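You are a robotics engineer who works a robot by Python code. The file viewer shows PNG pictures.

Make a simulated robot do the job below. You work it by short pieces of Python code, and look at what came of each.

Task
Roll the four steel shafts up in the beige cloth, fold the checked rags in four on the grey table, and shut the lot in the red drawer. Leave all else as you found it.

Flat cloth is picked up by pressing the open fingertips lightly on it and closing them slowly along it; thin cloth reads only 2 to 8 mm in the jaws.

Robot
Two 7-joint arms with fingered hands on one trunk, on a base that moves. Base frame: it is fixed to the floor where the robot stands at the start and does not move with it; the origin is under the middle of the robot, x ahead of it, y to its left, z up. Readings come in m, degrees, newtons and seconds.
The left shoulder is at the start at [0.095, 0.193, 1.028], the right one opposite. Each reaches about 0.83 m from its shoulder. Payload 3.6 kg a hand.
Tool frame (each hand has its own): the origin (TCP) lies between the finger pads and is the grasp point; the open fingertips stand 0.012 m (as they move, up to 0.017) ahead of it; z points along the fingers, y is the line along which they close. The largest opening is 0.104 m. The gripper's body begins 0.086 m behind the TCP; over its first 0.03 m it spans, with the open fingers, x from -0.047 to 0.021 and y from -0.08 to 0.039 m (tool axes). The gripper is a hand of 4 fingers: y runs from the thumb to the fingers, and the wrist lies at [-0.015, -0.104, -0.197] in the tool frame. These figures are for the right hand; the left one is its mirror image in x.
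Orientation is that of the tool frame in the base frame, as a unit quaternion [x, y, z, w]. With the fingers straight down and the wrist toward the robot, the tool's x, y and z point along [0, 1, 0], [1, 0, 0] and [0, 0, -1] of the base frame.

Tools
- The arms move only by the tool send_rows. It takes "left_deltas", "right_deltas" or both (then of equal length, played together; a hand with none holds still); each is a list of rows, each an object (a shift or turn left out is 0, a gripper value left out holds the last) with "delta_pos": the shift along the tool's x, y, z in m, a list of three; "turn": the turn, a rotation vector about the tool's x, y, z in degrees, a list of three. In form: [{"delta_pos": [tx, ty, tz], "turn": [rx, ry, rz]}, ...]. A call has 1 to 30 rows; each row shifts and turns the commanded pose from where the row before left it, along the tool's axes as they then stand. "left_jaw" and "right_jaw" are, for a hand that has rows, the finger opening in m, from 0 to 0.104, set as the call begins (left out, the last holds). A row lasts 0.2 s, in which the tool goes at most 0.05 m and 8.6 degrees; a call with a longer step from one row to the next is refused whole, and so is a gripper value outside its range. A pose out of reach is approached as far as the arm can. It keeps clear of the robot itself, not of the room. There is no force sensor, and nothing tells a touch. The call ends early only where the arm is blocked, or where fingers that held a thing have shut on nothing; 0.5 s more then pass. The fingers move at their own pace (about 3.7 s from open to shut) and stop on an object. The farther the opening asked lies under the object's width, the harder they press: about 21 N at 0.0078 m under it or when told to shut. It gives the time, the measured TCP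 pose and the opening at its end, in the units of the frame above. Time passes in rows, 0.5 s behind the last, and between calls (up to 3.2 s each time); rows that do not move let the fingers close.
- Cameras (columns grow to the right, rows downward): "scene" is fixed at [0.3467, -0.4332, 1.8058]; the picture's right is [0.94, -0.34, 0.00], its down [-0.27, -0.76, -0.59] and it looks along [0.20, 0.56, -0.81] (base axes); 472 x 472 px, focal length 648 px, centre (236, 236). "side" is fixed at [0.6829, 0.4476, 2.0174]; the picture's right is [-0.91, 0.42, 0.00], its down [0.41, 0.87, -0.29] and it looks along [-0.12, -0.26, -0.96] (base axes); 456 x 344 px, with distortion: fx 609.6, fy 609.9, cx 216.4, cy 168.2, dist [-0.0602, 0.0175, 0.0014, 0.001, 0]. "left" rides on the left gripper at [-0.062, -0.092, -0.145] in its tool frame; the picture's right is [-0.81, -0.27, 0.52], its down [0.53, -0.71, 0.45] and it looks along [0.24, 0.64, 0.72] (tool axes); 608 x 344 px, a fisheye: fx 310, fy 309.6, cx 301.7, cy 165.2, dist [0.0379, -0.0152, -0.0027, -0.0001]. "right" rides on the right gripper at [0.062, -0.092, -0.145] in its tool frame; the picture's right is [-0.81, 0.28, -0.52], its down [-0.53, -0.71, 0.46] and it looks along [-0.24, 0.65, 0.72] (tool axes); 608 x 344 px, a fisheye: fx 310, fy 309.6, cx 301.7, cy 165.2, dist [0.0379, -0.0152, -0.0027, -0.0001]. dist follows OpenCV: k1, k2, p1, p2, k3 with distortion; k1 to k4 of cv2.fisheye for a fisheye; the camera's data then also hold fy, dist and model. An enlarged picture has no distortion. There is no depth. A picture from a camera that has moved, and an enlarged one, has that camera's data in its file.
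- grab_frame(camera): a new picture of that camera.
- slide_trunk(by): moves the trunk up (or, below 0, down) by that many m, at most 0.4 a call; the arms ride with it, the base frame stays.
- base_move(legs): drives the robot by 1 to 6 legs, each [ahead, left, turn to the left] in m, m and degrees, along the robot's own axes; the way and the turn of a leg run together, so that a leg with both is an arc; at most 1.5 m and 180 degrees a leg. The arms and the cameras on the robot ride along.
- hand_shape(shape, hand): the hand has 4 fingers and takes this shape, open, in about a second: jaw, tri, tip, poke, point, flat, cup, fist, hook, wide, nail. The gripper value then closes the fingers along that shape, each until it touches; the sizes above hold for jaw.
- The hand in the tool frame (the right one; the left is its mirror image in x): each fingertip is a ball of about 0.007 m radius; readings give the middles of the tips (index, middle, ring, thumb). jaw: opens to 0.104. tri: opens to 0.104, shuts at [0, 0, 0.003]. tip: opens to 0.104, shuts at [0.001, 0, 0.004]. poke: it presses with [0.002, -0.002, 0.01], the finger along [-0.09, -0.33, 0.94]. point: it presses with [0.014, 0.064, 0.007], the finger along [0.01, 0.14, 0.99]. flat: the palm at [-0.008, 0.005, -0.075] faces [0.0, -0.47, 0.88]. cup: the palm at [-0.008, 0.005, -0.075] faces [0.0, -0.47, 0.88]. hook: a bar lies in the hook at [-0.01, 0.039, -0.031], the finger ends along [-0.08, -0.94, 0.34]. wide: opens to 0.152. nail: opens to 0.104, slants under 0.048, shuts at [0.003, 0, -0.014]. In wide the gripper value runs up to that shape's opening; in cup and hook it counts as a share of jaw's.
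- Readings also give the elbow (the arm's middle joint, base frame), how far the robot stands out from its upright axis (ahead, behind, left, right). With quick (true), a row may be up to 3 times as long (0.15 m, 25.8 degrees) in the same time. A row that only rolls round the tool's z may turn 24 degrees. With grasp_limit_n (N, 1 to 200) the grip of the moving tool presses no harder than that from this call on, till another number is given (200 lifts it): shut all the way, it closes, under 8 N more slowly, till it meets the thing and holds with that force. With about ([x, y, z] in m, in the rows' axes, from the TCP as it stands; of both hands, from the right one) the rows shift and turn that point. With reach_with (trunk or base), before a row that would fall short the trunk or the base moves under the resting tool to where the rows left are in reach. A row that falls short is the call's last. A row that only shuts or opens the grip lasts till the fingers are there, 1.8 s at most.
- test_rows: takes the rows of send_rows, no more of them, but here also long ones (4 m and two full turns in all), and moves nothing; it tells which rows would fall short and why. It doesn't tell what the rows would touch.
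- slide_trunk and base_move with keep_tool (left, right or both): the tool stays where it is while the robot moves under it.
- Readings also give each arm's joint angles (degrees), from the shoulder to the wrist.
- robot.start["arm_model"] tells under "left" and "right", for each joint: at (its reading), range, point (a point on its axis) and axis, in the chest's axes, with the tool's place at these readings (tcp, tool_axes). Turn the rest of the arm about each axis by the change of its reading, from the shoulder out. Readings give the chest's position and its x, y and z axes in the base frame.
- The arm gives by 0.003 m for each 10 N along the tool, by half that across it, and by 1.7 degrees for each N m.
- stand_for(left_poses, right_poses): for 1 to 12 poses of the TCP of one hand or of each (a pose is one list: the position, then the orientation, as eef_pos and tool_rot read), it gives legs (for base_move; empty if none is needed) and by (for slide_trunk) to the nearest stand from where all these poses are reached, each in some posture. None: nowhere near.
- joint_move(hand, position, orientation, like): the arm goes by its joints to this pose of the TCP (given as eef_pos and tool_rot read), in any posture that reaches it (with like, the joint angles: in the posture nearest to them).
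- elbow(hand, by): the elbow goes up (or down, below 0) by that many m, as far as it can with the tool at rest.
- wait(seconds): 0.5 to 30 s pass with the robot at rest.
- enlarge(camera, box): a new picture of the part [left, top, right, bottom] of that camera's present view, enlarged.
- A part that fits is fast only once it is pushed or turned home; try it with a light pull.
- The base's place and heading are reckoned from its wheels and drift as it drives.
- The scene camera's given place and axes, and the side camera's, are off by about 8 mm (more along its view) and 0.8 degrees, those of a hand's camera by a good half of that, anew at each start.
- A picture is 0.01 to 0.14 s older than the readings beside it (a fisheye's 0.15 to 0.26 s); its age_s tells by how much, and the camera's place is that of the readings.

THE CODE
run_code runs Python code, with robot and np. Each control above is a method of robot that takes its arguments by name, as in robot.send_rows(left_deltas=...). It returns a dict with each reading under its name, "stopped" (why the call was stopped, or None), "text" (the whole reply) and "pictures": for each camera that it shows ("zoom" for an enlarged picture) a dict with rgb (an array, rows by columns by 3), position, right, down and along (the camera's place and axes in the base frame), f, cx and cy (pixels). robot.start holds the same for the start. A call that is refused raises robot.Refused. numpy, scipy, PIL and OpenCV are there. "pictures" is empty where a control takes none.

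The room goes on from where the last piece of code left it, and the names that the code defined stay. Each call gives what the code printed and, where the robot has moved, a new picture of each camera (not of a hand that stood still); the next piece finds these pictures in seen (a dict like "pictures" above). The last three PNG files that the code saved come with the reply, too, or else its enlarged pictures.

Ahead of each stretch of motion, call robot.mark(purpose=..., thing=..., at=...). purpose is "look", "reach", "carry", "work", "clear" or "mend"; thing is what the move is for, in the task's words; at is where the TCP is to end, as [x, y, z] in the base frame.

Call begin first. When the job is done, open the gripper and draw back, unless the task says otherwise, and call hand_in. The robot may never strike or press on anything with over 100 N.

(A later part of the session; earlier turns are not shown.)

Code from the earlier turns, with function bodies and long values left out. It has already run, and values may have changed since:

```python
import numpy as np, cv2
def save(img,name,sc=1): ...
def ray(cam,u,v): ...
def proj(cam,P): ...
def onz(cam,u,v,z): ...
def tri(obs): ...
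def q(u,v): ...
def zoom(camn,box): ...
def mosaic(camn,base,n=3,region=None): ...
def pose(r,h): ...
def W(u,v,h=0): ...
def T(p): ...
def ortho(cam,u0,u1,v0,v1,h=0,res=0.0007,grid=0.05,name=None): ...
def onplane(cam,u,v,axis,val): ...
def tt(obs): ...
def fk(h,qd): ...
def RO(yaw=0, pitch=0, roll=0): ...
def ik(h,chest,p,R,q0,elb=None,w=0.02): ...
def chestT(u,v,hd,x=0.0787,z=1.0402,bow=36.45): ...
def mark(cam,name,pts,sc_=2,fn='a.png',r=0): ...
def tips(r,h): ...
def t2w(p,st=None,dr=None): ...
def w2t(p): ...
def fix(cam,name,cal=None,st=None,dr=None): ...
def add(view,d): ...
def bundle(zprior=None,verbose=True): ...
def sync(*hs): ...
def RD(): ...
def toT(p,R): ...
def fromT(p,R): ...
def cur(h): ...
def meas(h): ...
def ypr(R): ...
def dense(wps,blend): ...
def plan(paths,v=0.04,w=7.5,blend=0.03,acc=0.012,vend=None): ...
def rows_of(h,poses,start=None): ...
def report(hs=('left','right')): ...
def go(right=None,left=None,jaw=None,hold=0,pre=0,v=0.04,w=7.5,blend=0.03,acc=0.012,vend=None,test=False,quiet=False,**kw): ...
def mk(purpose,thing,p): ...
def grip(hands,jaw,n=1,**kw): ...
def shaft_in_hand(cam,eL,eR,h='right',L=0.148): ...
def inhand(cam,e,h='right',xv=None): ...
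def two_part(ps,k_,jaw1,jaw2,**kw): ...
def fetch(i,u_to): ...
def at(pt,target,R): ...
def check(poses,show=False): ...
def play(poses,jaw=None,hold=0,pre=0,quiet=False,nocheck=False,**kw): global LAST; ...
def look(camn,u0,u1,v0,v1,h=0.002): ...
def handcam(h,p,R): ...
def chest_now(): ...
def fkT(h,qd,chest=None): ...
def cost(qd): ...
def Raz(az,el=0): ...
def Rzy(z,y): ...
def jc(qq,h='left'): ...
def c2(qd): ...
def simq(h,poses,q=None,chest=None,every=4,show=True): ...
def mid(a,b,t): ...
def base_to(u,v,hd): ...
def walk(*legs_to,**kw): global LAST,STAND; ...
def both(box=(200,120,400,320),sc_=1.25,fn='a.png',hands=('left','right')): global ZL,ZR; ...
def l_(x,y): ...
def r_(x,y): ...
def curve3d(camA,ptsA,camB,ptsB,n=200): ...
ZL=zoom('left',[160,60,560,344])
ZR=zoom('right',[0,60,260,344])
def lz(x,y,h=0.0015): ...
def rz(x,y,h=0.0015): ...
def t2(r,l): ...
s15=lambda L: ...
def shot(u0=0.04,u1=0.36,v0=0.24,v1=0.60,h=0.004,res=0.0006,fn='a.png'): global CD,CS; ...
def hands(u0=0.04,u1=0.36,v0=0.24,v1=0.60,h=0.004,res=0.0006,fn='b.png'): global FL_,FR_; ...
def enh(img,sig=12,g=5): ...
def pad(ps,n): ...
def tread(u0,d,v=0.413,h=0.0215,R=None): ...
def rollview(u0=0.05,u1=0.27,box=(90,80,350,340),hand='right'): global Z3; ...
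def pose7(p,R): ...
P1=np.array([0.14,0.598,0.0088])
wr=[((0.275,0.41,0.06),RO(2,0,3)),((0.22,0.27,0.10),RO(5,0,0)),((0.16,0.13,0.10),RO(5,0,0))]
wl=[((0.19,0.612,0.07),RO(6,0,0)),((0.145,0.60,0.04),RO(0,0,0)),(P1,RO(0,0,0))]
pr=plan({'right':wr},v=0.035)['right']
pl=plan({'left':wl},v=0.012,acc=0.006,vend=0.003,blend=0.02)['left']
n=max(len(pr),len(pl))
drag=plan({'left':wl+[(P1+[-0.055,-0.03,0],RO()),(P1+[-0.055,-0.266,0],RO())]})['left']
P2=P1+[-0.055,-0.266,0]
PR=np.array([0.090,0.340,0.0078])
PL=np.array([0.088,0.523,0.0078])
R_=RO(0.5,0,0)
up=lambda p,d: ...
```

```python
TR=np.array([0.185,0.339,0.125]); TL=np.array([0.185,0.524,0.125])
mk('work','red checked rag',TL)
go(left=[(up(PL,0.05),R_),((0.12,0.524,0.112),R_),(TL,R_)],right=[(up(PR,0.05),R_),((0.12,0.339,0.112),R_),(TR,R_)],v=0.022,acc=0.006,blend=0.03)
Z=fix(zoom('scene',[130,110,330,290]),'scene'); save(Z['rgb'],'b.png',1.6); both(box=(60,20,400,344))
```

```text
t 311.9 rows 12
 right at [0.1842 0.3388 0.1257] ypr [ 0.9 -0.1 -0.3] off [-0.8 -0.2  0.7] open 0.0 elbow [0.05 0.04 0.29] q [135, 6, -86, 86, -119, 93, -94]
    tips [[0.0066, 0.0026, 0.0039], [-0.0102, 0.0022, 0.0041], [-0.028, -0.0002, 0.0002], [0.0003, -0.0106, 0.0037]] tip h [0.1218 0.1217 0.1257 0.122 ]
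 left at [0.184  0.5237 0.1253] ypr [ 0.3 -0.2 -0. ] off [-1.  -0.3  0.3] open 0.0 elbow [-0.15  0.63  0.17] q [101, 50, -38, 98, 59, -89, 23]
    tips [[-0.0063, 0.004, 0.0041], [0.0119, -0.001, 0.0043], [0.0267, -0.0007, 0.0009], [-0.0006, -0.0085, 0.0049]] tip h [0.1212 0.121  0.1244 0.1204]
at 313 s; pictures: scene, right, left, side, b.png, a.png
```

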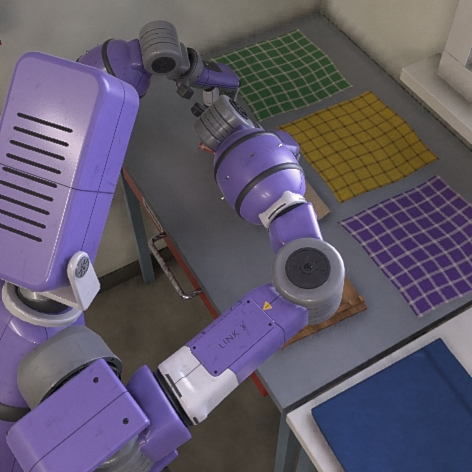

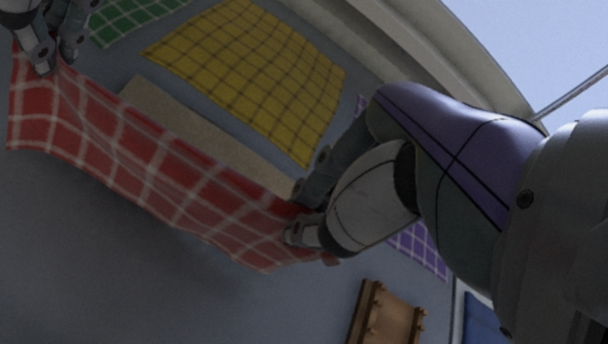

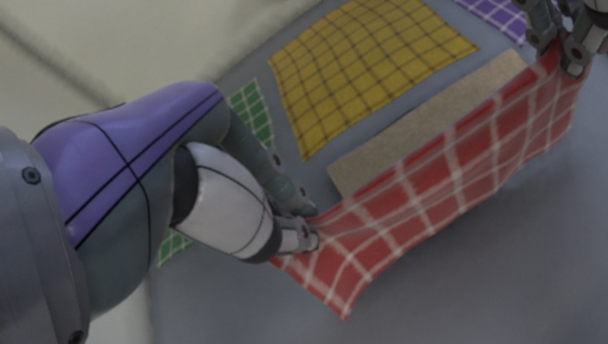

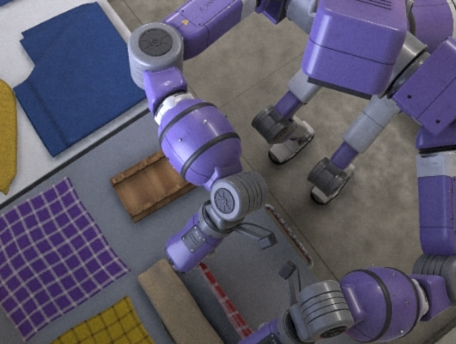

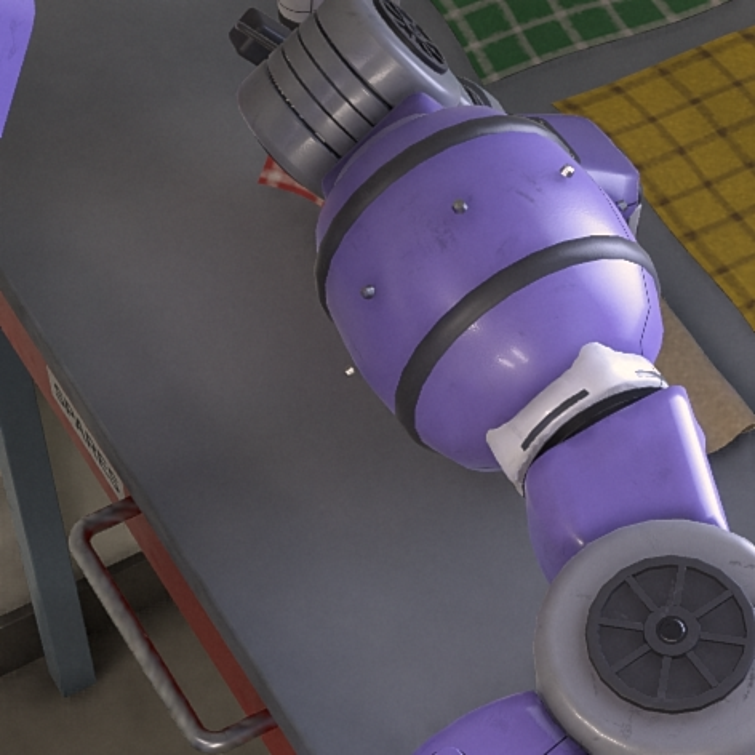

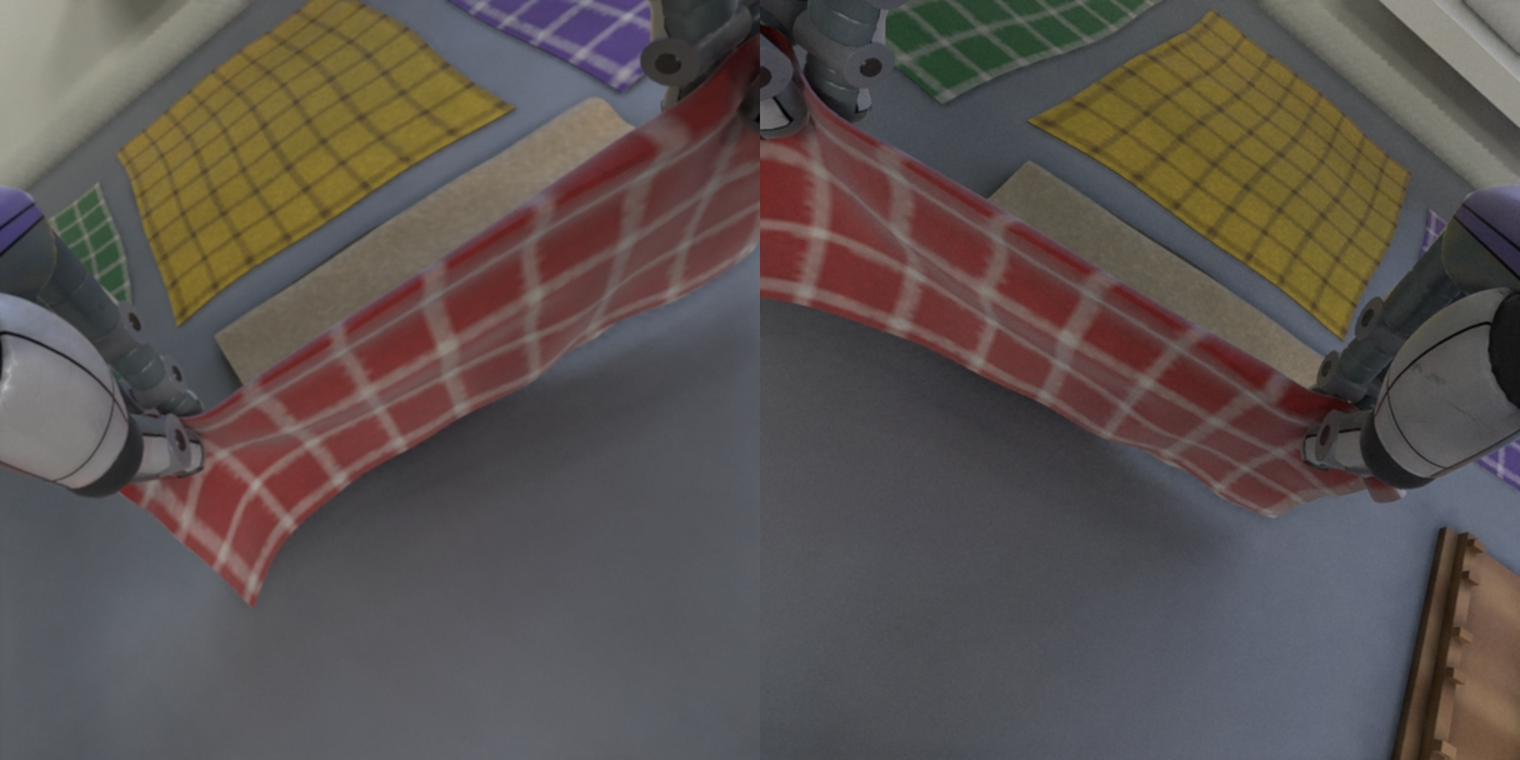

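```python
CL=fix(ZL,'left'); CR=fix(ZR,'right'); FR_=fix(seen['right'],'right'); FL_=fix(seen['left'],'left')
print('left corner',tt([(CL,254/1.25,605/1.25),(Z,261/1.6,183/1.6)]),tt([(CL,254/1.25,605/1.25),(FR_,7,150)]))
print('right corner',tt([(CR,(1278-760)/1.25,517/1.25),(FL_,570,135)]))
print('mid',tt([(CL,531/1.25,382/1.25),(CR,(1118-760)/1.25,438/1.25)]),tt([(CL,462/1.25,415/1.25),(CR,(1047-760)/1.25,402/1.25)]))
Zs=fix(zoom('side',[170,240,290,344]),'side'); save(Zs['rgb'],'b.png',1.6)
```

```text
left corner (array([0.1395, 0.5502, 0.0361]), [0.0009, 0.0009]) (array([0.1417, 0.5517, 0.0315]), [0.0004, 0.0004])
right corner (array([ 0.1892,  0.2978, -0.0045]), [0.0037, 0.0037])
mid (array([0.1846, 0.3962, 0.0006]), [0.0023, 0.0023]) (array([0.1781, 0.4317, 0.019 ]), [0.001, 0.001])
at 313 s; pictures: b.png
```

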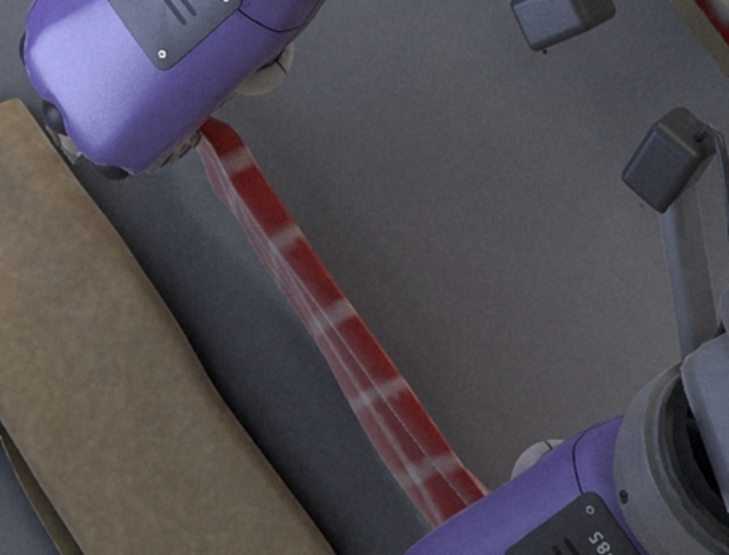

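```python
lay=[(0.222,0.122),(0.20,0.092),(0.15,0.064),(0.09,0.034),(0.056,0.019)]
mk('work','red checked rag',(0.056,0.524,0.019))
go(left=[((u,0.524,h),R_) for u,h in lay],right=[((u,0.339,h),R_) for u,h in lay],v=0.018,acc=0.006,blend=0.02)
shot(-0.04,0.26,0.26,0.62,0.003,0.0006); hands(-0.04,0.26,0.26,0.62,0.003,0.0006)
```

```text
t 316.2 rows 16
 right at [0.0554 0.3376 0.0198] ypr [ 0.9 -0.2 -0.3] off [-0.6 -1.4  0.8] open 0.0 elbow [0.05 0.05 0.24] q [126, 4, -95, 110, -126, 101, -67]
    tips [[0.0066, 0.0026, 0.0039], [-0.0102, 0.0022, 0.0041], [-0.028, -0.0002, 0.0002], [0.0003, -0.0106, 0.0037]] tip h [0.0159 0.0158 0.0197 0.0161]
 left at [0.0554 0.5229 0.0187] ypr [ 0.3 -0.2  0.1] off [-0.6 -1.1 -0.3] open 0.0 elbow [-0.3   0.68  0.19] q [69, 77, -34, 128, 58, -67, 39]
    tips [[-0.0063, 0.004, 0.0041], [0.0119, -0.001, 0.0043], [0.0267, -0.0007, 0.0009], [-0.0006, -0.0085, 0.0049]] tip h [0.0146 0.0144 0.0179 0.0138]
at 316 s; pictures: scene, right, left, side, a.png, b.png
```

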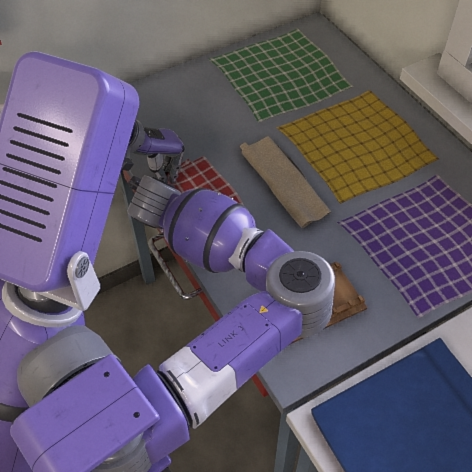

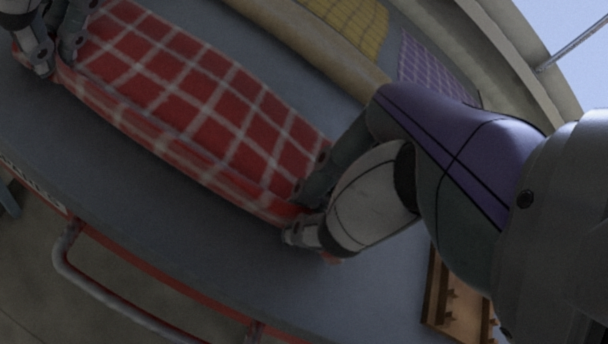

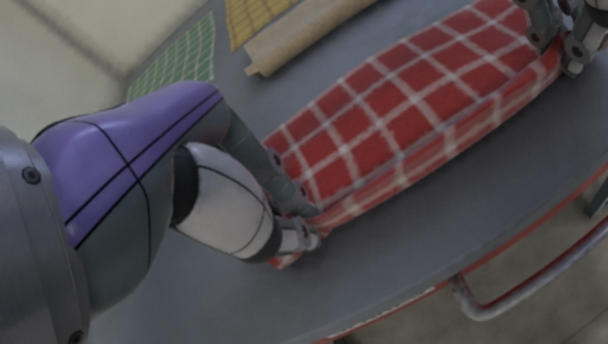

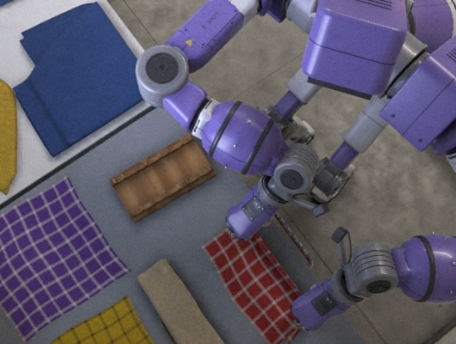

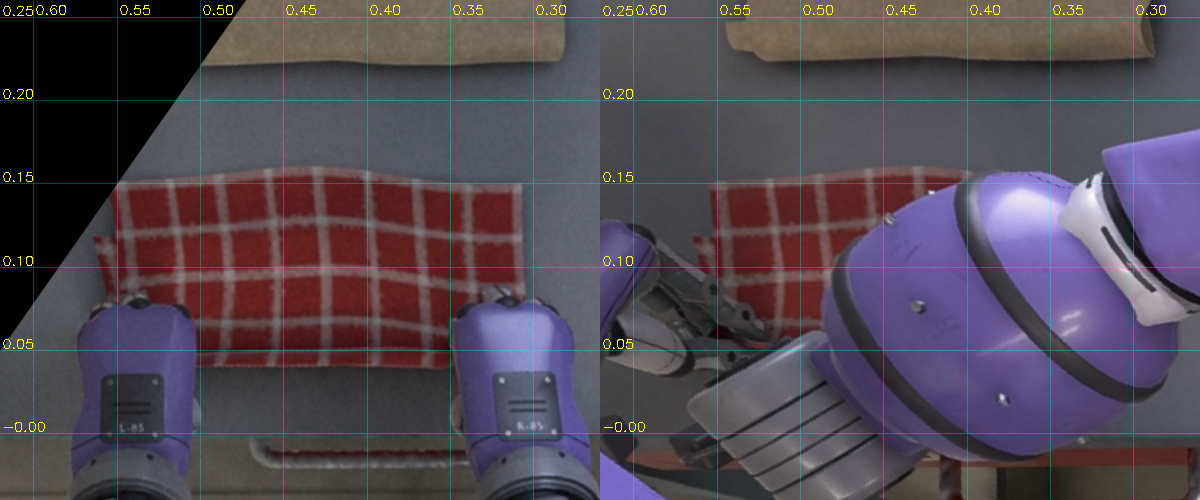

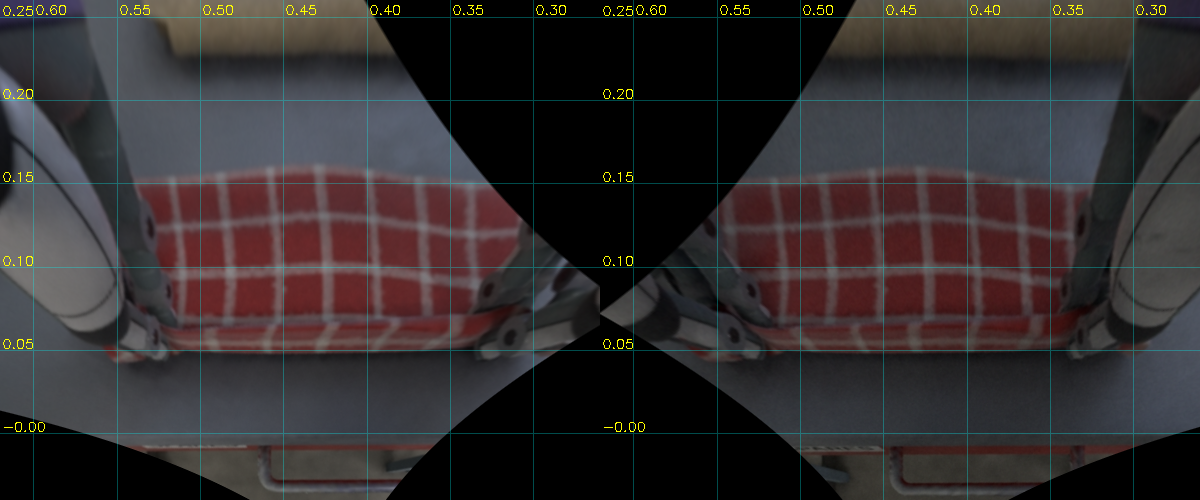

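```python
Z=look('scene',0.04,0.17,0.50,0.60); save(Z['rgb'],'a.png',1.6)
Z2=look('side',0.04,0.17,0.50,0.60); save(Z2['rgb'],'b.png',1.6)
both(fn='c.png')
```

```text
at 316 s; pictures: a.png, b.png, c.png
```

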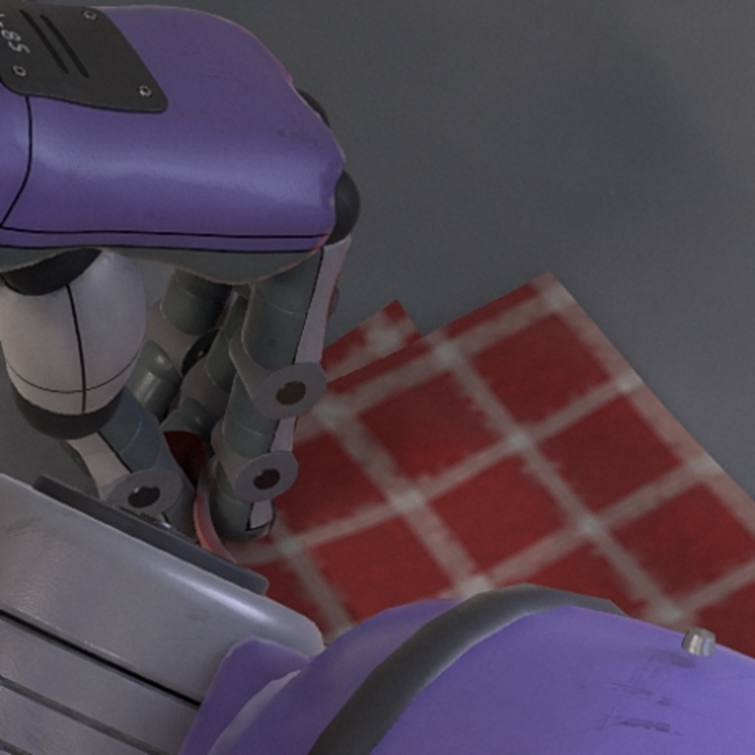

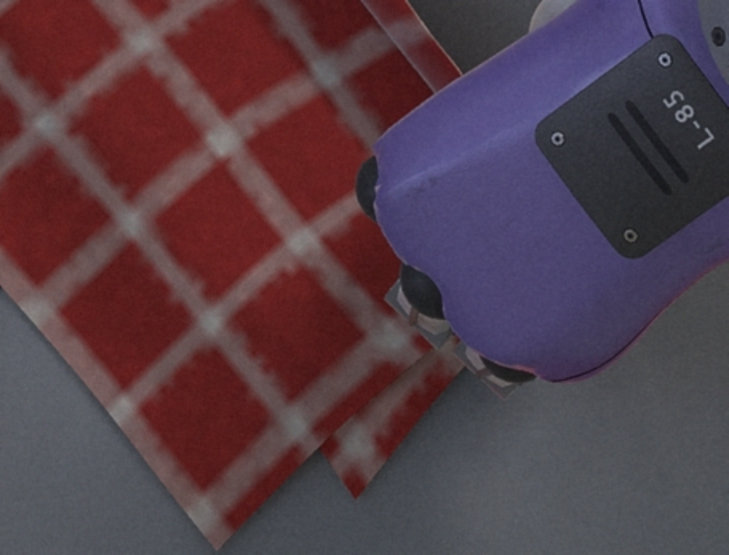

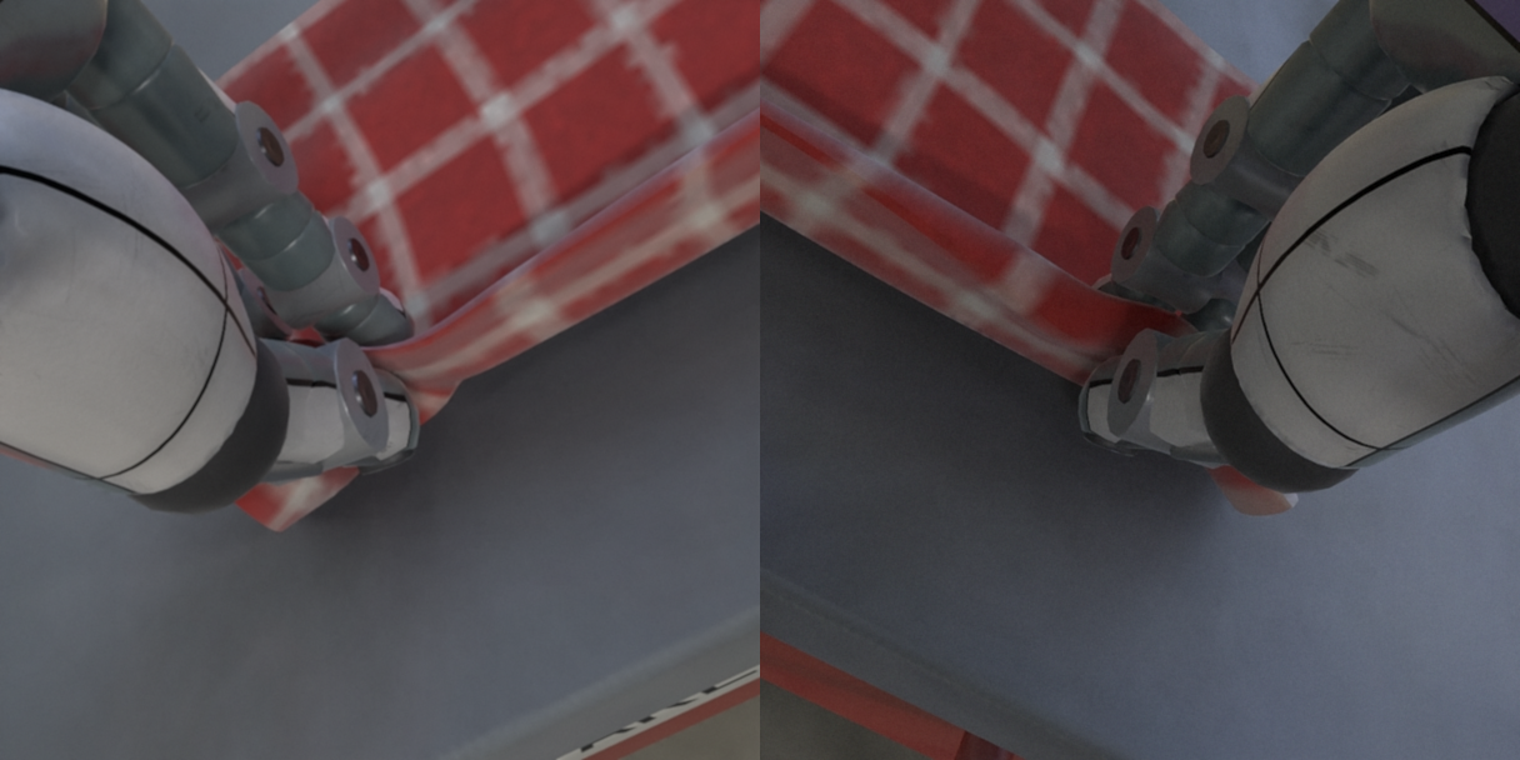

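```python
mk('clear','red checked rag',(0.045,0.524,0.035))
go(left=[((0.042,0.524,0.036),RO(0.5,8,0))],right=[((0.042,0.339,0.036),RO(0.5,8,0))],jaw=0.035,pre=4,v=0.006,w=2.5,acc=0.004)
shot(-0.04,0.26,0.26,0.62,0.003,0.0006); hands(-0.04,0.26,0.26,0.62,0.003,0.0006); both(fn='c.png')
```

```text
t 319.3 rows 10
 right at [0.0416 0.3378 0.0367] ypr [ 0.8  8.  -0.1] off [-0.4 -1.2  0.7] open 0.0346 elbow [0.05 0.05 0.26] q [129, 4, -92, 108, -115, 98, -69]
    tips [[0.0057, 0.0246, 0.0042], [-0.011, 0.0253, 0.003], [-0.0271, 0.0246, 0.0012], [0.0001, -0.0259, 0.0029]] tip h [0.0291 0.0302 0.0321 0.0374]
 left at [0.0413 0.5234 0.0358] ypr [0.4 7.8 0.1] off [-0.7 -0.6 -0.2] open 0.0343 elbow [-0.28  0.68  0.18] q [76, 74, -33, 125, 67, -80, 35]
    tips [[-0.006, 0.0243, 0.004], [0.0114, 0.0249, 0.0045], [0.0267, 0.0251, 0.0], [0.0006, -0.026, 0.0032]] tip h [0.0285 0.028  0.0324 0.0362]
at 319 s; pictures: scene, right, left, side, a.png, b.png, c.png
```

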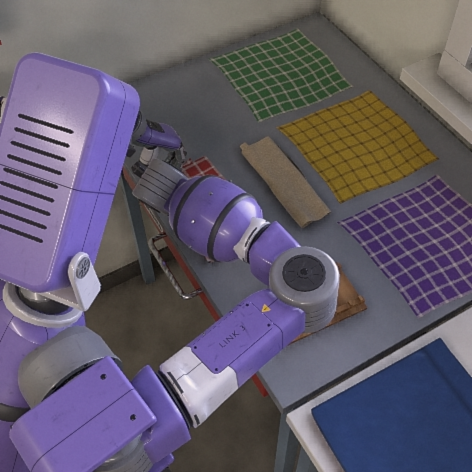

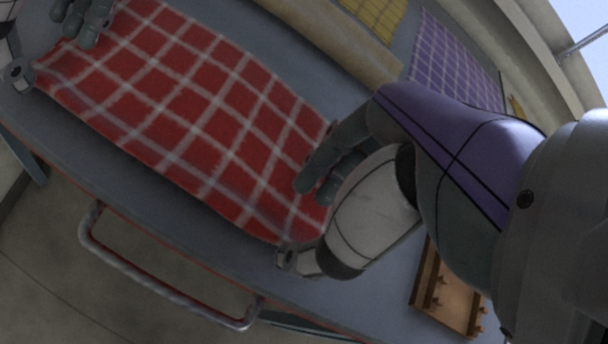

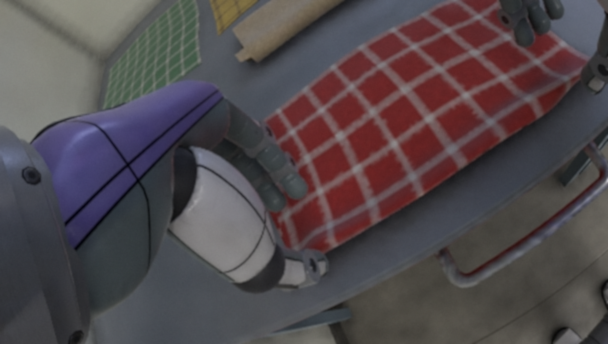

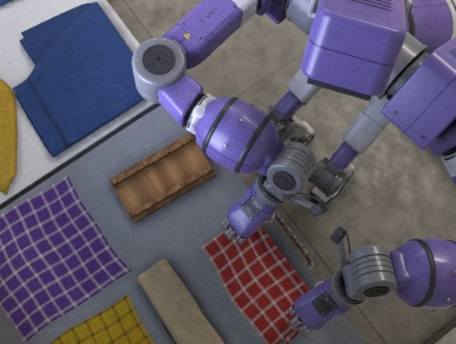

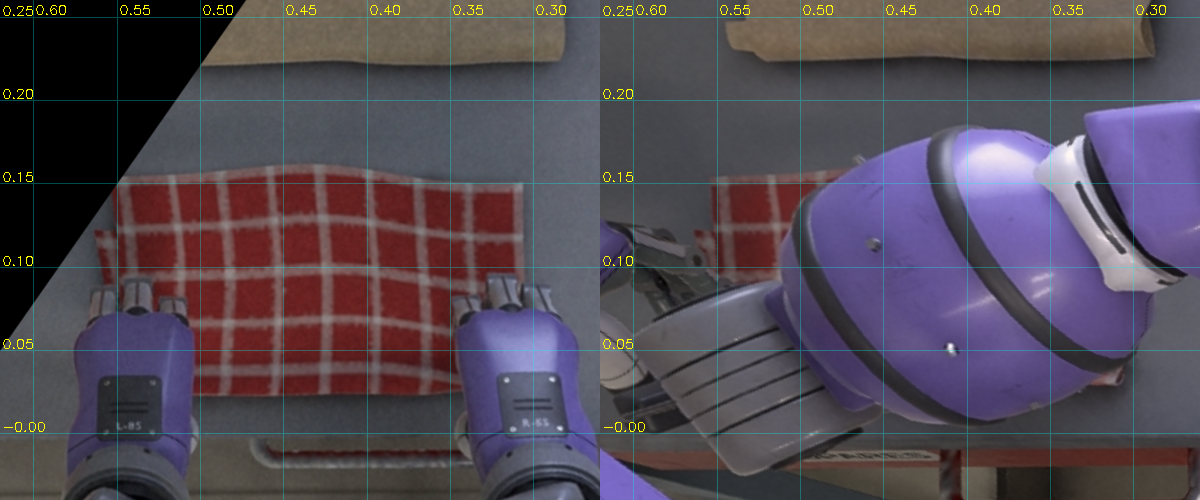

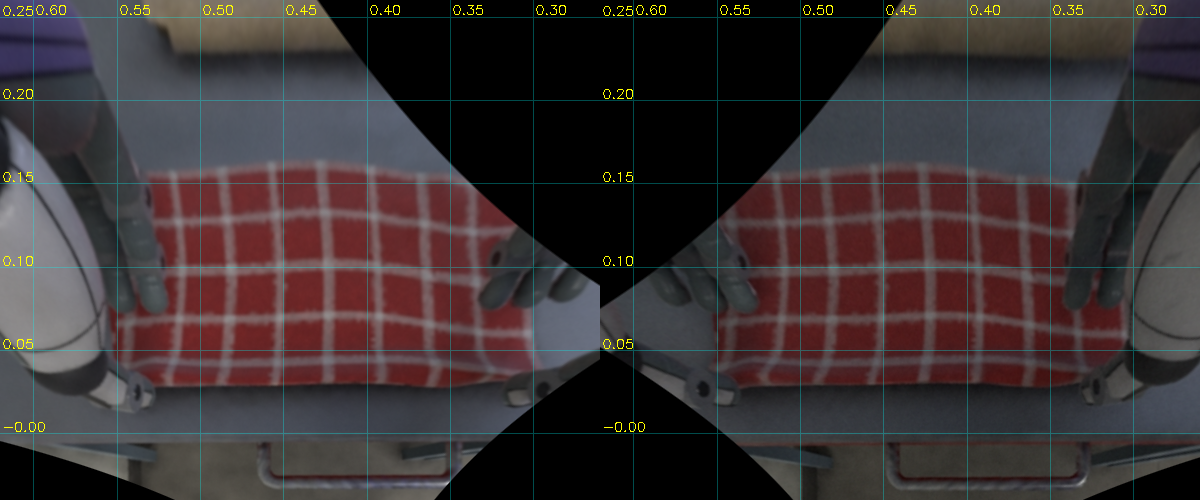

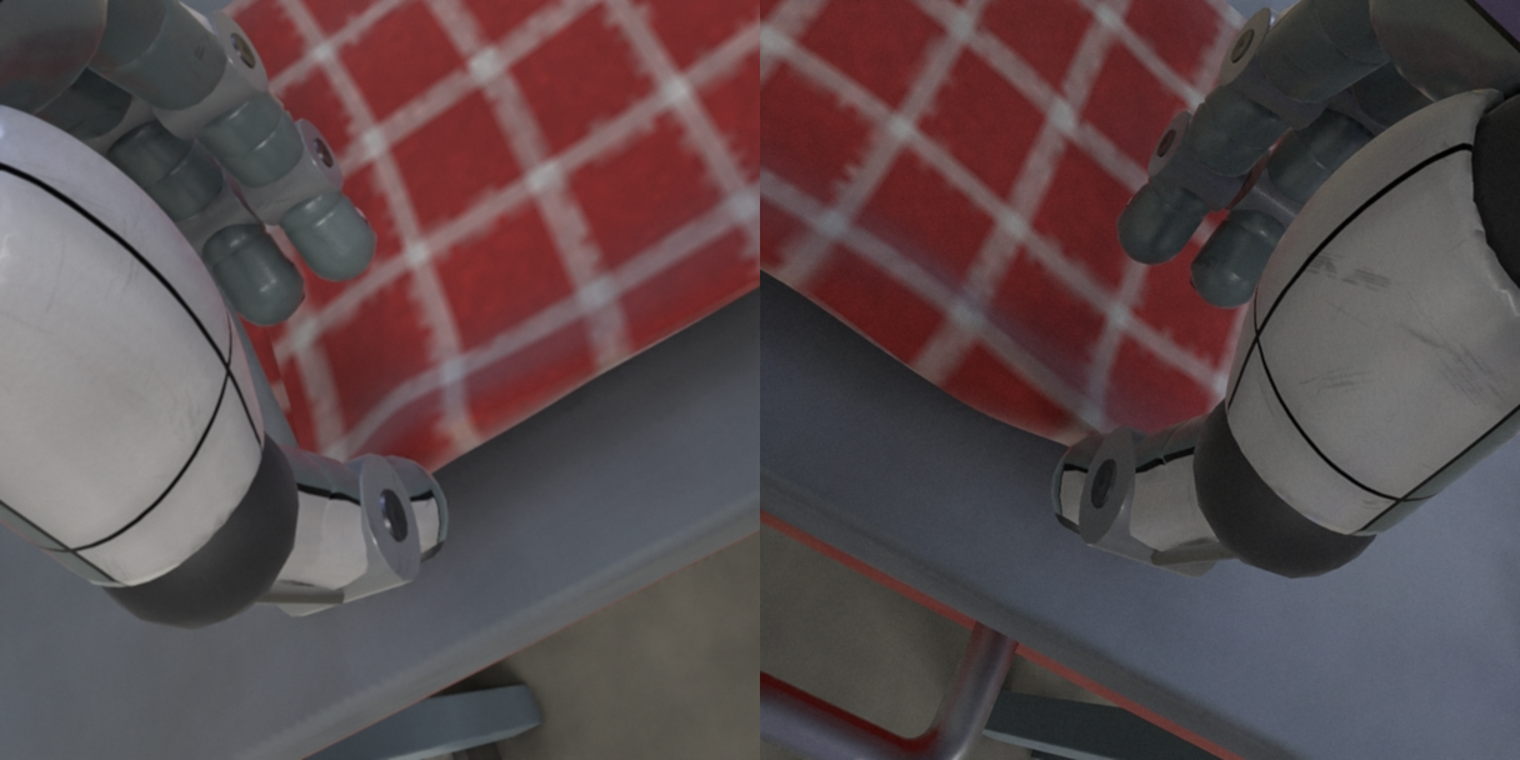

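```python
F35=np.array([0,0.0248,0.004]); Rq=RO(0.5,9,0)
wl=[at(F35,(0.070,0.524,0.016),Rq),at(F35,(0.070,0.524,0.0074),Rq),at(F35,(0.042,0.524,0.0074),Rq),at(F35,(0.041,0.524,0.03),Rq)]
wr=[at(F35,(0.068,0.339,0.016),Rq),at(F35,(0.066,0.339,0.0074),Rq),at(F35,(0.048,0.339,0.0074),Rq),at(F35,(0.047,0.339,0.03),Rq)]
mk('work','red checked rag',wl[2][0])
go(left=wl[:3],right=wr[:3],v=0.008,acc=0.004,blend=0.002)
shot(-0.04,0.26,0.26,0.62,0.003,0.0006); hands(-0.04,0.26,0.26,0.62,0.003,0.0006)
```

```text
t 321.3 rows 8
 right at [0.0235 0.3373 0.016 ] ypr [ 0.5  8.8 -0.2] off [-0.7 -1.5  0.8] open 0.0346 elbow [0.05 0.05 0.25] q [127, 4, -94, 110, -116, 98, -66]
    tips [[0.0063, 0.0244, 0.0041], [-0.011, 0.0253, 0.003], [-0.0271, 0.0246, 0.0012], [0.0001, -0.0259, 0.0029]] tip h [0.0082 0.0092 0.0111 0.0171]
 left at [0.018  0.5234 0.0166] ypr [0.4 8.7 0.1] off [-0.1 -0.4  1.4] open 0.0348 elbow [-0.3   0.68  0.2 ] q [70, 79, -33, 129, 67, -74, 38]
    tips [[-0.006, 0.0243, 0.004], [0.0109, 0.024, 0.004], [0.0267, 0.0251, 0.0], [0.0006, -0.026, 0.0032]] tip h [0.009  0.009  0.0128 0.0174]
at 321 s; pictures: scene, right, left, side, a.png, b.png
```

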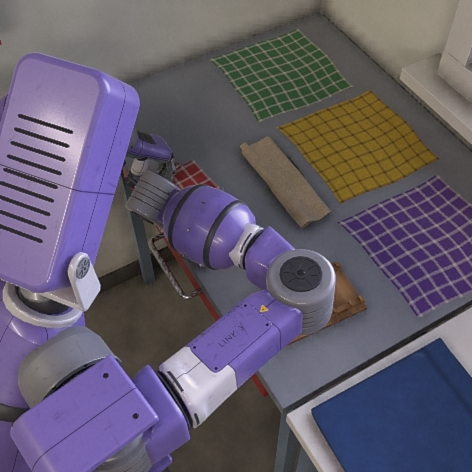

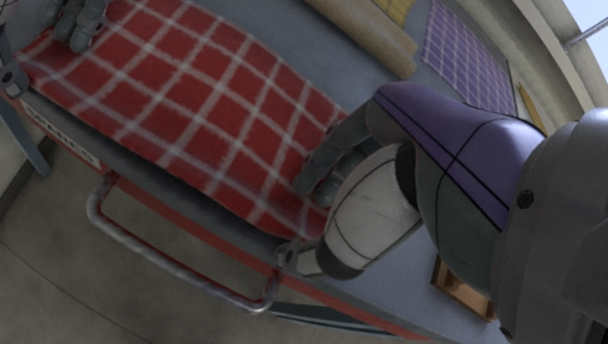

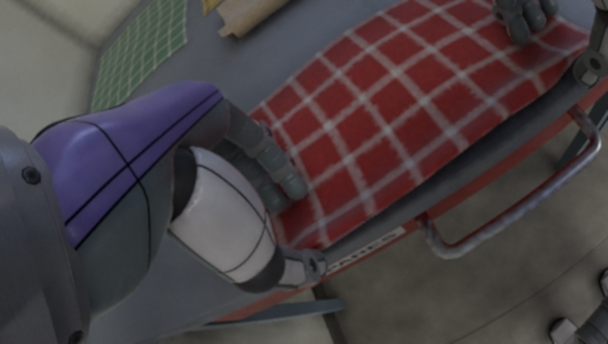

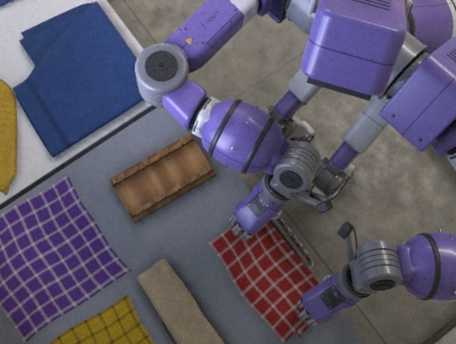

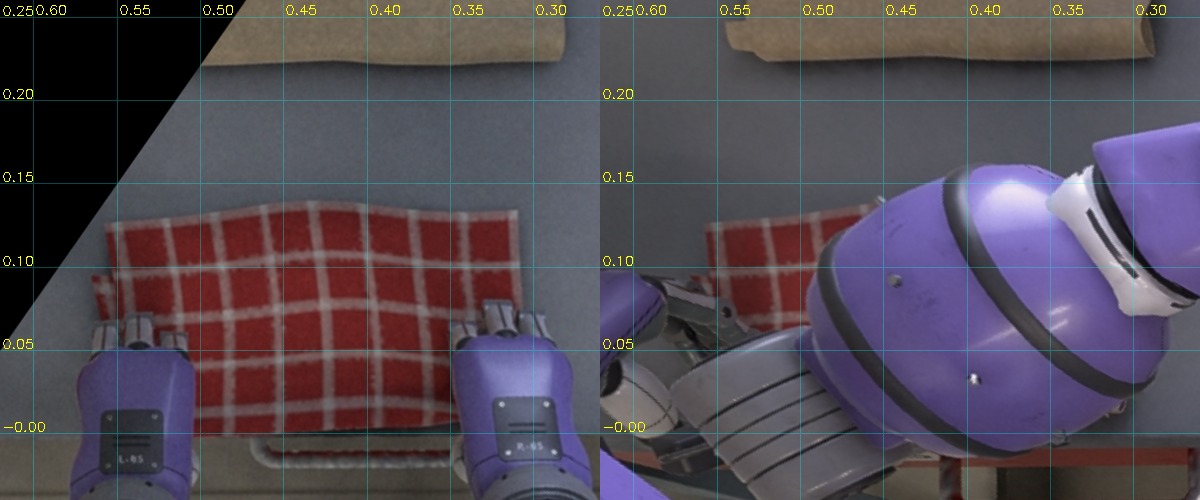

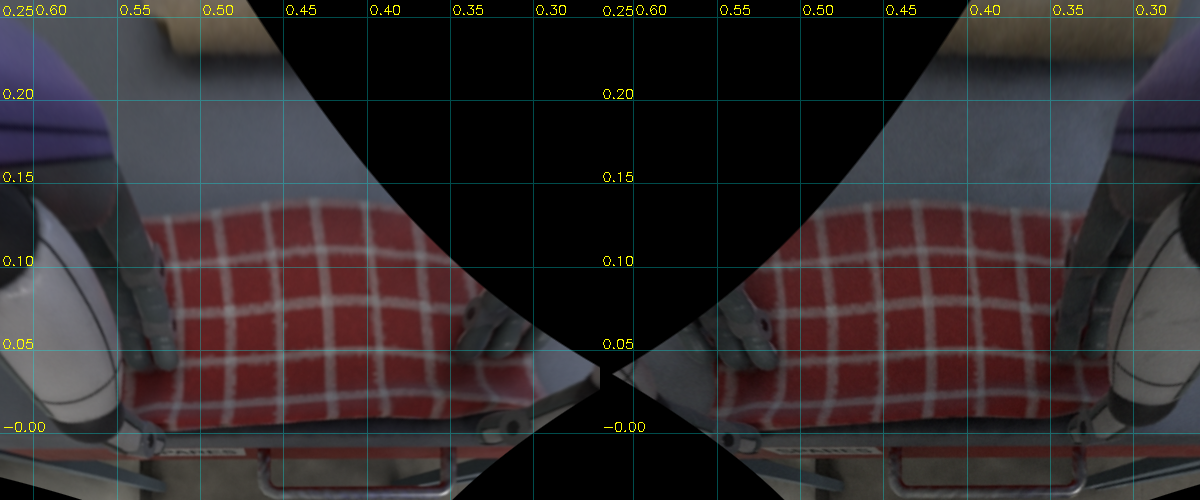

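```python
R9=RO(90,0,0); PR=np.array([0.054,0.441,0.0088])
wr=[((0.028,0.338,0.045),RO(8,7,0)),((0.05,0.40,0.06),RO(60,0,0)),(up(PR,0.03),R9),(PR,R9)]
wl=[((0.022,0.525,0.05),RO(0.5,8,0)),((0.10,0.57,0.085),RO(3,4,0)),((0.19,0.61,0.10),RO(5,0,0)),((0.22,0.62,0.10),RO(5,0,0))]
pr=plan({'right':wr},v=0.03,w=8,acc=0.008,vend=0.0025,blend=0.02)['right']; pl=plan({'left':wl},v=0.03,acc=0.01)['left']
print(len(pr),len(pl)); pr=[cur('right')]*0+pr; n=max(len(pr),len(pl))
o=simq('right',pr,every=3); _=simq('left',pl,every=3)
print(check({'right':pad(pr,n),'left':pad(pl,n)}))
l2=[(np.array(p),R9) for p in [(0.06,0.441,0.06),(0.09,0.45,0.14),(0.09,0.42,0.09),(0.09,0.36,0.05),(0.09,0.32,0.02)]]
_=simq('right',l2,q=o[-1][0],every=1)
```

```text
20 12
right 0 [ 131.    3.  -97.  110. -114.   94.  -65.] tcp [0.02 0.34 0.02] elbow [0.05 0.05 0.27] wrist [-0.05  0.32  0.23] err 0.0
right 3 [ 136.    6.  -97.  112. -114.   86.  -79.] tcp [0.03 0.35 0.05] elbow [0.05 0.04 0.3 ] wrist [-0.04  0.31  0.25] err 0.0
right 6 [ 133.    9.  -94.  110. -118.   74. -104.] tcp [0.04 0.38 0.05] elbow [0.05 0.02 0.28] wrist [-0.02  0.3   0.26] err 0.0
right 9 [ 129.   10.  -91.  104. -114.   62. -132.] tcp [0.05 0.4  0.06] elbow [0.05 0.02 0.26] wrist [0.02 0.3  0.25] err 0.0
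right 12 [ 126.    7.  -90.   95. -103.   55. -158.] tcp [0.05 0.43 0.05] elbow [0.05 0.03 0.24] wrist [0.05 0.32 0.24] err 0.0
right 15 [ 132.    4. -100.   89.  -90.   44. -172.] tcp [0.05 0.44 0.03] elbow [0.05 0.05 0.27] wrist [0.06 0.33 0.23] err 0.0026
right 18 [ 132.    3. -104.   89.  -90.   40. -172.] tcp [0.05 0.44 0.01] elbow [0.05 0.05 0.27] wrist [0.06 0.33 0.21] err 0.0028
right 19 [ 132.    3. -104.   89.  -90.   40. -172.] tcp [0.05 0.44 0.01] elbow [0.05 0.05 0.27] wrist [0.06 0.33 0.21] err 0.0028
left 0 [ 73.  79. -35. 129.  68. -74.  38.] tcp [0.02 0.52 0.02] elbow [-0.3   0.68  0.2 ] wrist [-0.05  0.54  0.23] err 0.0
left 3 [ 85.  76. -38. 121.  71. -79.  33.] tcp [0.06 0.54 0.06] elbow [-0.28  0.68  0.2 ] wrist [-0.03  0.56  0.27] err 0.0
left 6 [ 98.  67. -45. 104.  69. -79.  25.] tcp [0.13 0.58 0.09] elbow [-0.23  0.67  0.2 ] wrist [0.03 0.59 0.29] err 0.0
left 9 [106.  57. -50.  84.  65. -76.  16.] tcp [0.2  0.61 0.1 ] elbow [-0.17  0.65  0.2 ] wrist [0.1  0.62 0.3 ] err 0.0
left 11 [109.  53. -51.  78.  65. -75.  13.] tcp [0.22 0.62 0.1 ] elbow [-0.16  0.64  0.2 ] wrist [0.11 0.63 0.3 ] err 0.0
right hand would fall short: row 16 (row 16: joint 7 at its end (1 is at the shoulder); short by 0.007 m and 2.0 degrees; another posture of the arm reaches the last pose; with reach_with the robot looks for a place from which the rows are in reach)
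left fingertips at the last pose, as now bent (base frame): [[0.671, 0.569, 0.877], [0.667, 0.585, 0.877], [0.664, 0.601, 0.881], [0.621, 0.561, 0.878]]
right fingertips at the last pose, as now bent (base frame): [[0.504, 0.385, 0.786], [0.521, 0.389, 0.787], [0.536, 0.392, 0.789], [0.519, 0.337, 0.787]]
False
right 0 [ 133.    5.  -95.   89.  -90.   48. -172.] tcp [0.06 0.44 0.06] elbow [0.05 0.05 0.28] wrist [0.06 0.33 0.26] err 0.0045
right 1 [ 135.    3.  -84.   84.  -90.   59. -172.] tcp [0.09 0.45 0.14] elbow [0.05 0.05 0.29] wrist [0.07 0.34 0.33] err 0.0122
right 2 [ 134.    9.  -92.   91.  -90.   51. -172.] tcp [0.09 0.42 0.09] elbow [0.05 0.02 0.29] wrist [0.08 0.31 0.28] err 0.0097
right 3 [ 137.   18. -102.  101.  -90.   43. -172.] tcp [0.09 0.36 0.05] elbow [ 0.05 -0.03  0.29] wrist [0.08 0.25 0.25] err 0.0084
right 4 [ 141.   23. -113.  107.  -90.   33. -172.] tcp [0.09 0.32 0.02] elbow [ 0.04 -0.06  0.31] wrist [0.08 0.21 0.22] err 0.0081
at 321 s; pictures: scene, side
```

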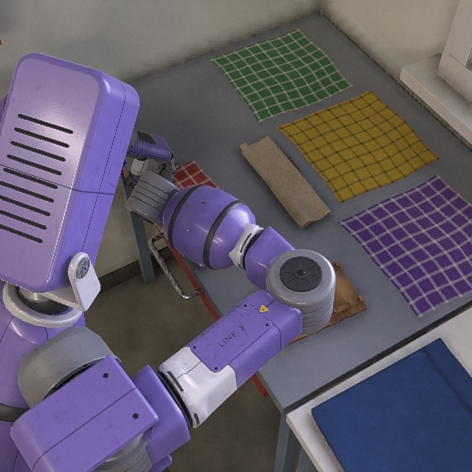

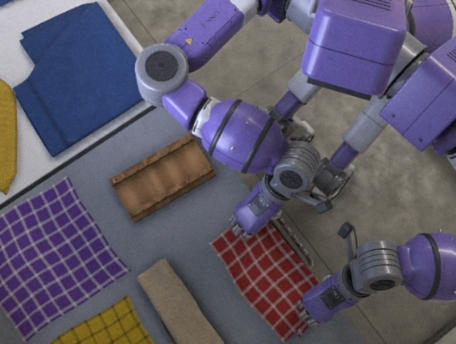

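```python
Rm=RO(-90,0,0); PL=np.array([0.054,0.441,0.0088])
wl=[((0.024,0.523,0.045),RO(-8,7,0)),((0.05,0.47,0.06),RO(-60,0,0)),(up(PL,0.03),Rm),(PL,Rm)]
wr=[((0.028,0.335,0.05),RO(1,8,0)),((0.08,0.24,0.09),RO(3,3,0)),((0.15,0.13,0.10),RO(5,0,0))]
pl=plan({'left':wl},v=0.03,w=8,acc=0.008,vend=0.0025,blend=0.02)['left']; pr=plan({'right':wr},v=0.035,acc=0.012)['right']
print(len(pr),len(pl)); n=max(len(pr),len(pl))
o=simq('left',pl,every=3)
print(check({'right':pad(pr,n),'left':pad(pl,n)}))
l2=[(np.array(p),Rm) for p in [(0.06,0.441,0.06),(0.09,0.47,0.14),(0.09,0.44,0.09),(0.09,0.38,0.05),(0.09,0.33,0.02)]]
_=simq('left',l2,q=o[-1][0],every=1)
```

```text
11 20
left 0 [ 72.  79. -35. 129.  68. -73.  36.] tcp [0.02 0.52 0.02] elbow [-0.3   0.68  0.2 ] wrist [-0.05  0.54  0.23] err 0.0
left 3 [ 78.  80. -36. 126.  79. -69.  18.] tcp [0.03 0.51 0.05] elbow [-0.3   0.68  0.21] wrist [-0.05  0.55  0.25] err 0.0
left 6 [ 82.  75. -37. 119.  92. -69. -10.] tcp [0.04 0.49 0.05] elbow [-0.28  0.68  0.19] wrist [-0.02  0.57  0.26] err 0.0
left 9 [ 88.  68. -41. 112. 102. -76. -34.] tcp [0.05 0.47 0.06] elbow [-0.25  0.67  0.18] wrist [0.01 0.57 0.25] err 0.0
left 12 [ 93.  62. -47. 106. 107. -82. -50.] tcp [0.05 0.45 0.05] elbow [-0.21  0.66  0.17] wrist [0.05 0.56 0.24] err 0.0
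left 15 [ 96.  59. -52. 102. 109. -85. -60.] tcp [0.05 0.44 0.03] elbow [-0.2   0.65  0.17] wrist [0.07 0.55 0.23] err 0.0
left 18 [ 95.  59. -55. 101. 109. -82. -62.] tcp [0.05 0.44 0.01] elbow [-0.2   0.65  0.16] wrist [0.07 0.55 0.21] err 0.0
left 19 [ 95.  59. -55. 101. 109. -82. -62.] tcp [0.05 0.44 0.01] elbow [-0.2   0.65  0.16] wrist [0.07 0.55 0.21] err 0.0
True
left 0 [102.  58. -54. 100. 112. -87. -58.] tcp [0.06 0.44 0.06] elbow [-0.18  0.65  0.18] wrist [0.07 0.55 0.26] err 0.0
left 1 [114.  53. -54.  86. 115. -99. -59.] tcp [0.09 0.47 0.14] elbow [-0.15  0.64  0.22] wrist [0.1  0.57 0.34] err 0.0
left 2 [109.  53. -56.  92. 112. -91. -59.] tcp [0.09 0.44 0.09] elbow [-0.15  0.64  0.2 ] wrist [0.1  0.54 0.29] err 0.0
left 3 [105.  49. -59.  98. 107. -83. -53.] tcp [0.09 0.38 0.05] elbow [-0.14  0.62  0.18] wrist [0.1  0.48 0.25] err 0.0
left 4 [102.  44. -62. 100. 102. -78. -48.] tcp [0.09 0.33 0.02] elbow [-0.12  0.6   0.16] wrist [0.1  0.43 0.22] err 0.0
at 321 s; pictures: scene, side
```

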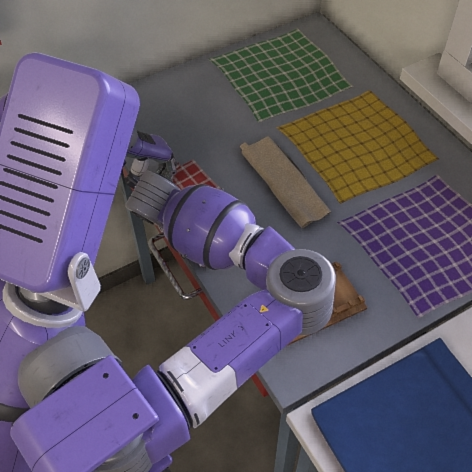

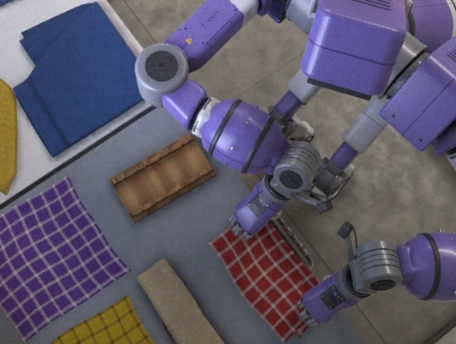

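```python
Rm=RO(-88.5,0,0); PL=np.array([0.054,0.438,0.0090])
wl=[((0.024,0.523,0.045),RO(-8,7,0)),((0.05,0.47,0.06),RO(-60,0,0)),(up(PL,0.03),Rm),(PL,Rm)]
pl=plan({'left':wl},v=0.03,w=8,acc=0.008,vend=0.0025,blend=0.02)['left']; n=max(len(pr),len(pl))
mk('reach','red checked rag',PL)
play({'right':pad(pr,n),'left':pad(pl,n)},jaw={'left':0.042,'right':0.04})
grip(['left'],0.0,n=2,grasp_limit_n=20)
Z=look('scene',-0.02,0.18,0.28,0.60); save(Z['rgb'],'b.png',1.6); both(hands=('left',))
```

```text
t 325.5 rows 20
 right at [0.1491 0.1285 0.1009] ypr [ 5.2  0.  -0.2] off [-0.9 -1.5  0.9] open 0.0395 elbow [ 0.   -0.18  0.28] q [134, 48, -88, 125, -118, 87, -99]
    tips [[0.006, 0.027, 0.004], [-0.0114, 0.0268, 0.0027], [-0.0265, 0.0261, 0.0011], [-0.0003, -0.0274, 0.004]] tip h [0.0969 0.0982 0.0999 0.0969]
 left at [0.053  0.4373 0.0125] ypr [-88.5  -0.1   0.3] off [-1.  -0.7  3.5] open 0.0426 elbow [-0.19  0.63  0.12] q [83, 53, -37, 103, 101, -90, -58]
    tips [[-0.006, 0.0282, 0.0044], [0.0107, 0.0274, 0.0043], [0.0265, 0.0277, -0.0004], [0.0006, -0.0288, 0.0033]] tip h [0.0081 0.0083 0.0131 0.0091]
t 328.6 rows 2
 left at [0.0529 0.4373 0.0127] ypr [-88.5  -0.    0.3] off [-1.1 -0.7  3.7] open 0.0 elbow [-0.19  0.63  0.12] q [83, 53, -37, 103, 101, -90, -58]
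    tips [[-0.0067, 0.0036, 0.0049], [0.0117, 0.0014, 0.0045], [0.0267, 0.0002, 0.0005], [0.0003, -0.0107, 0.0033]] tip h [0.0078 0.0083 0.0124 0.0094]
at 329 s; pictures: scene, right, left, side, b.png, a.png
```

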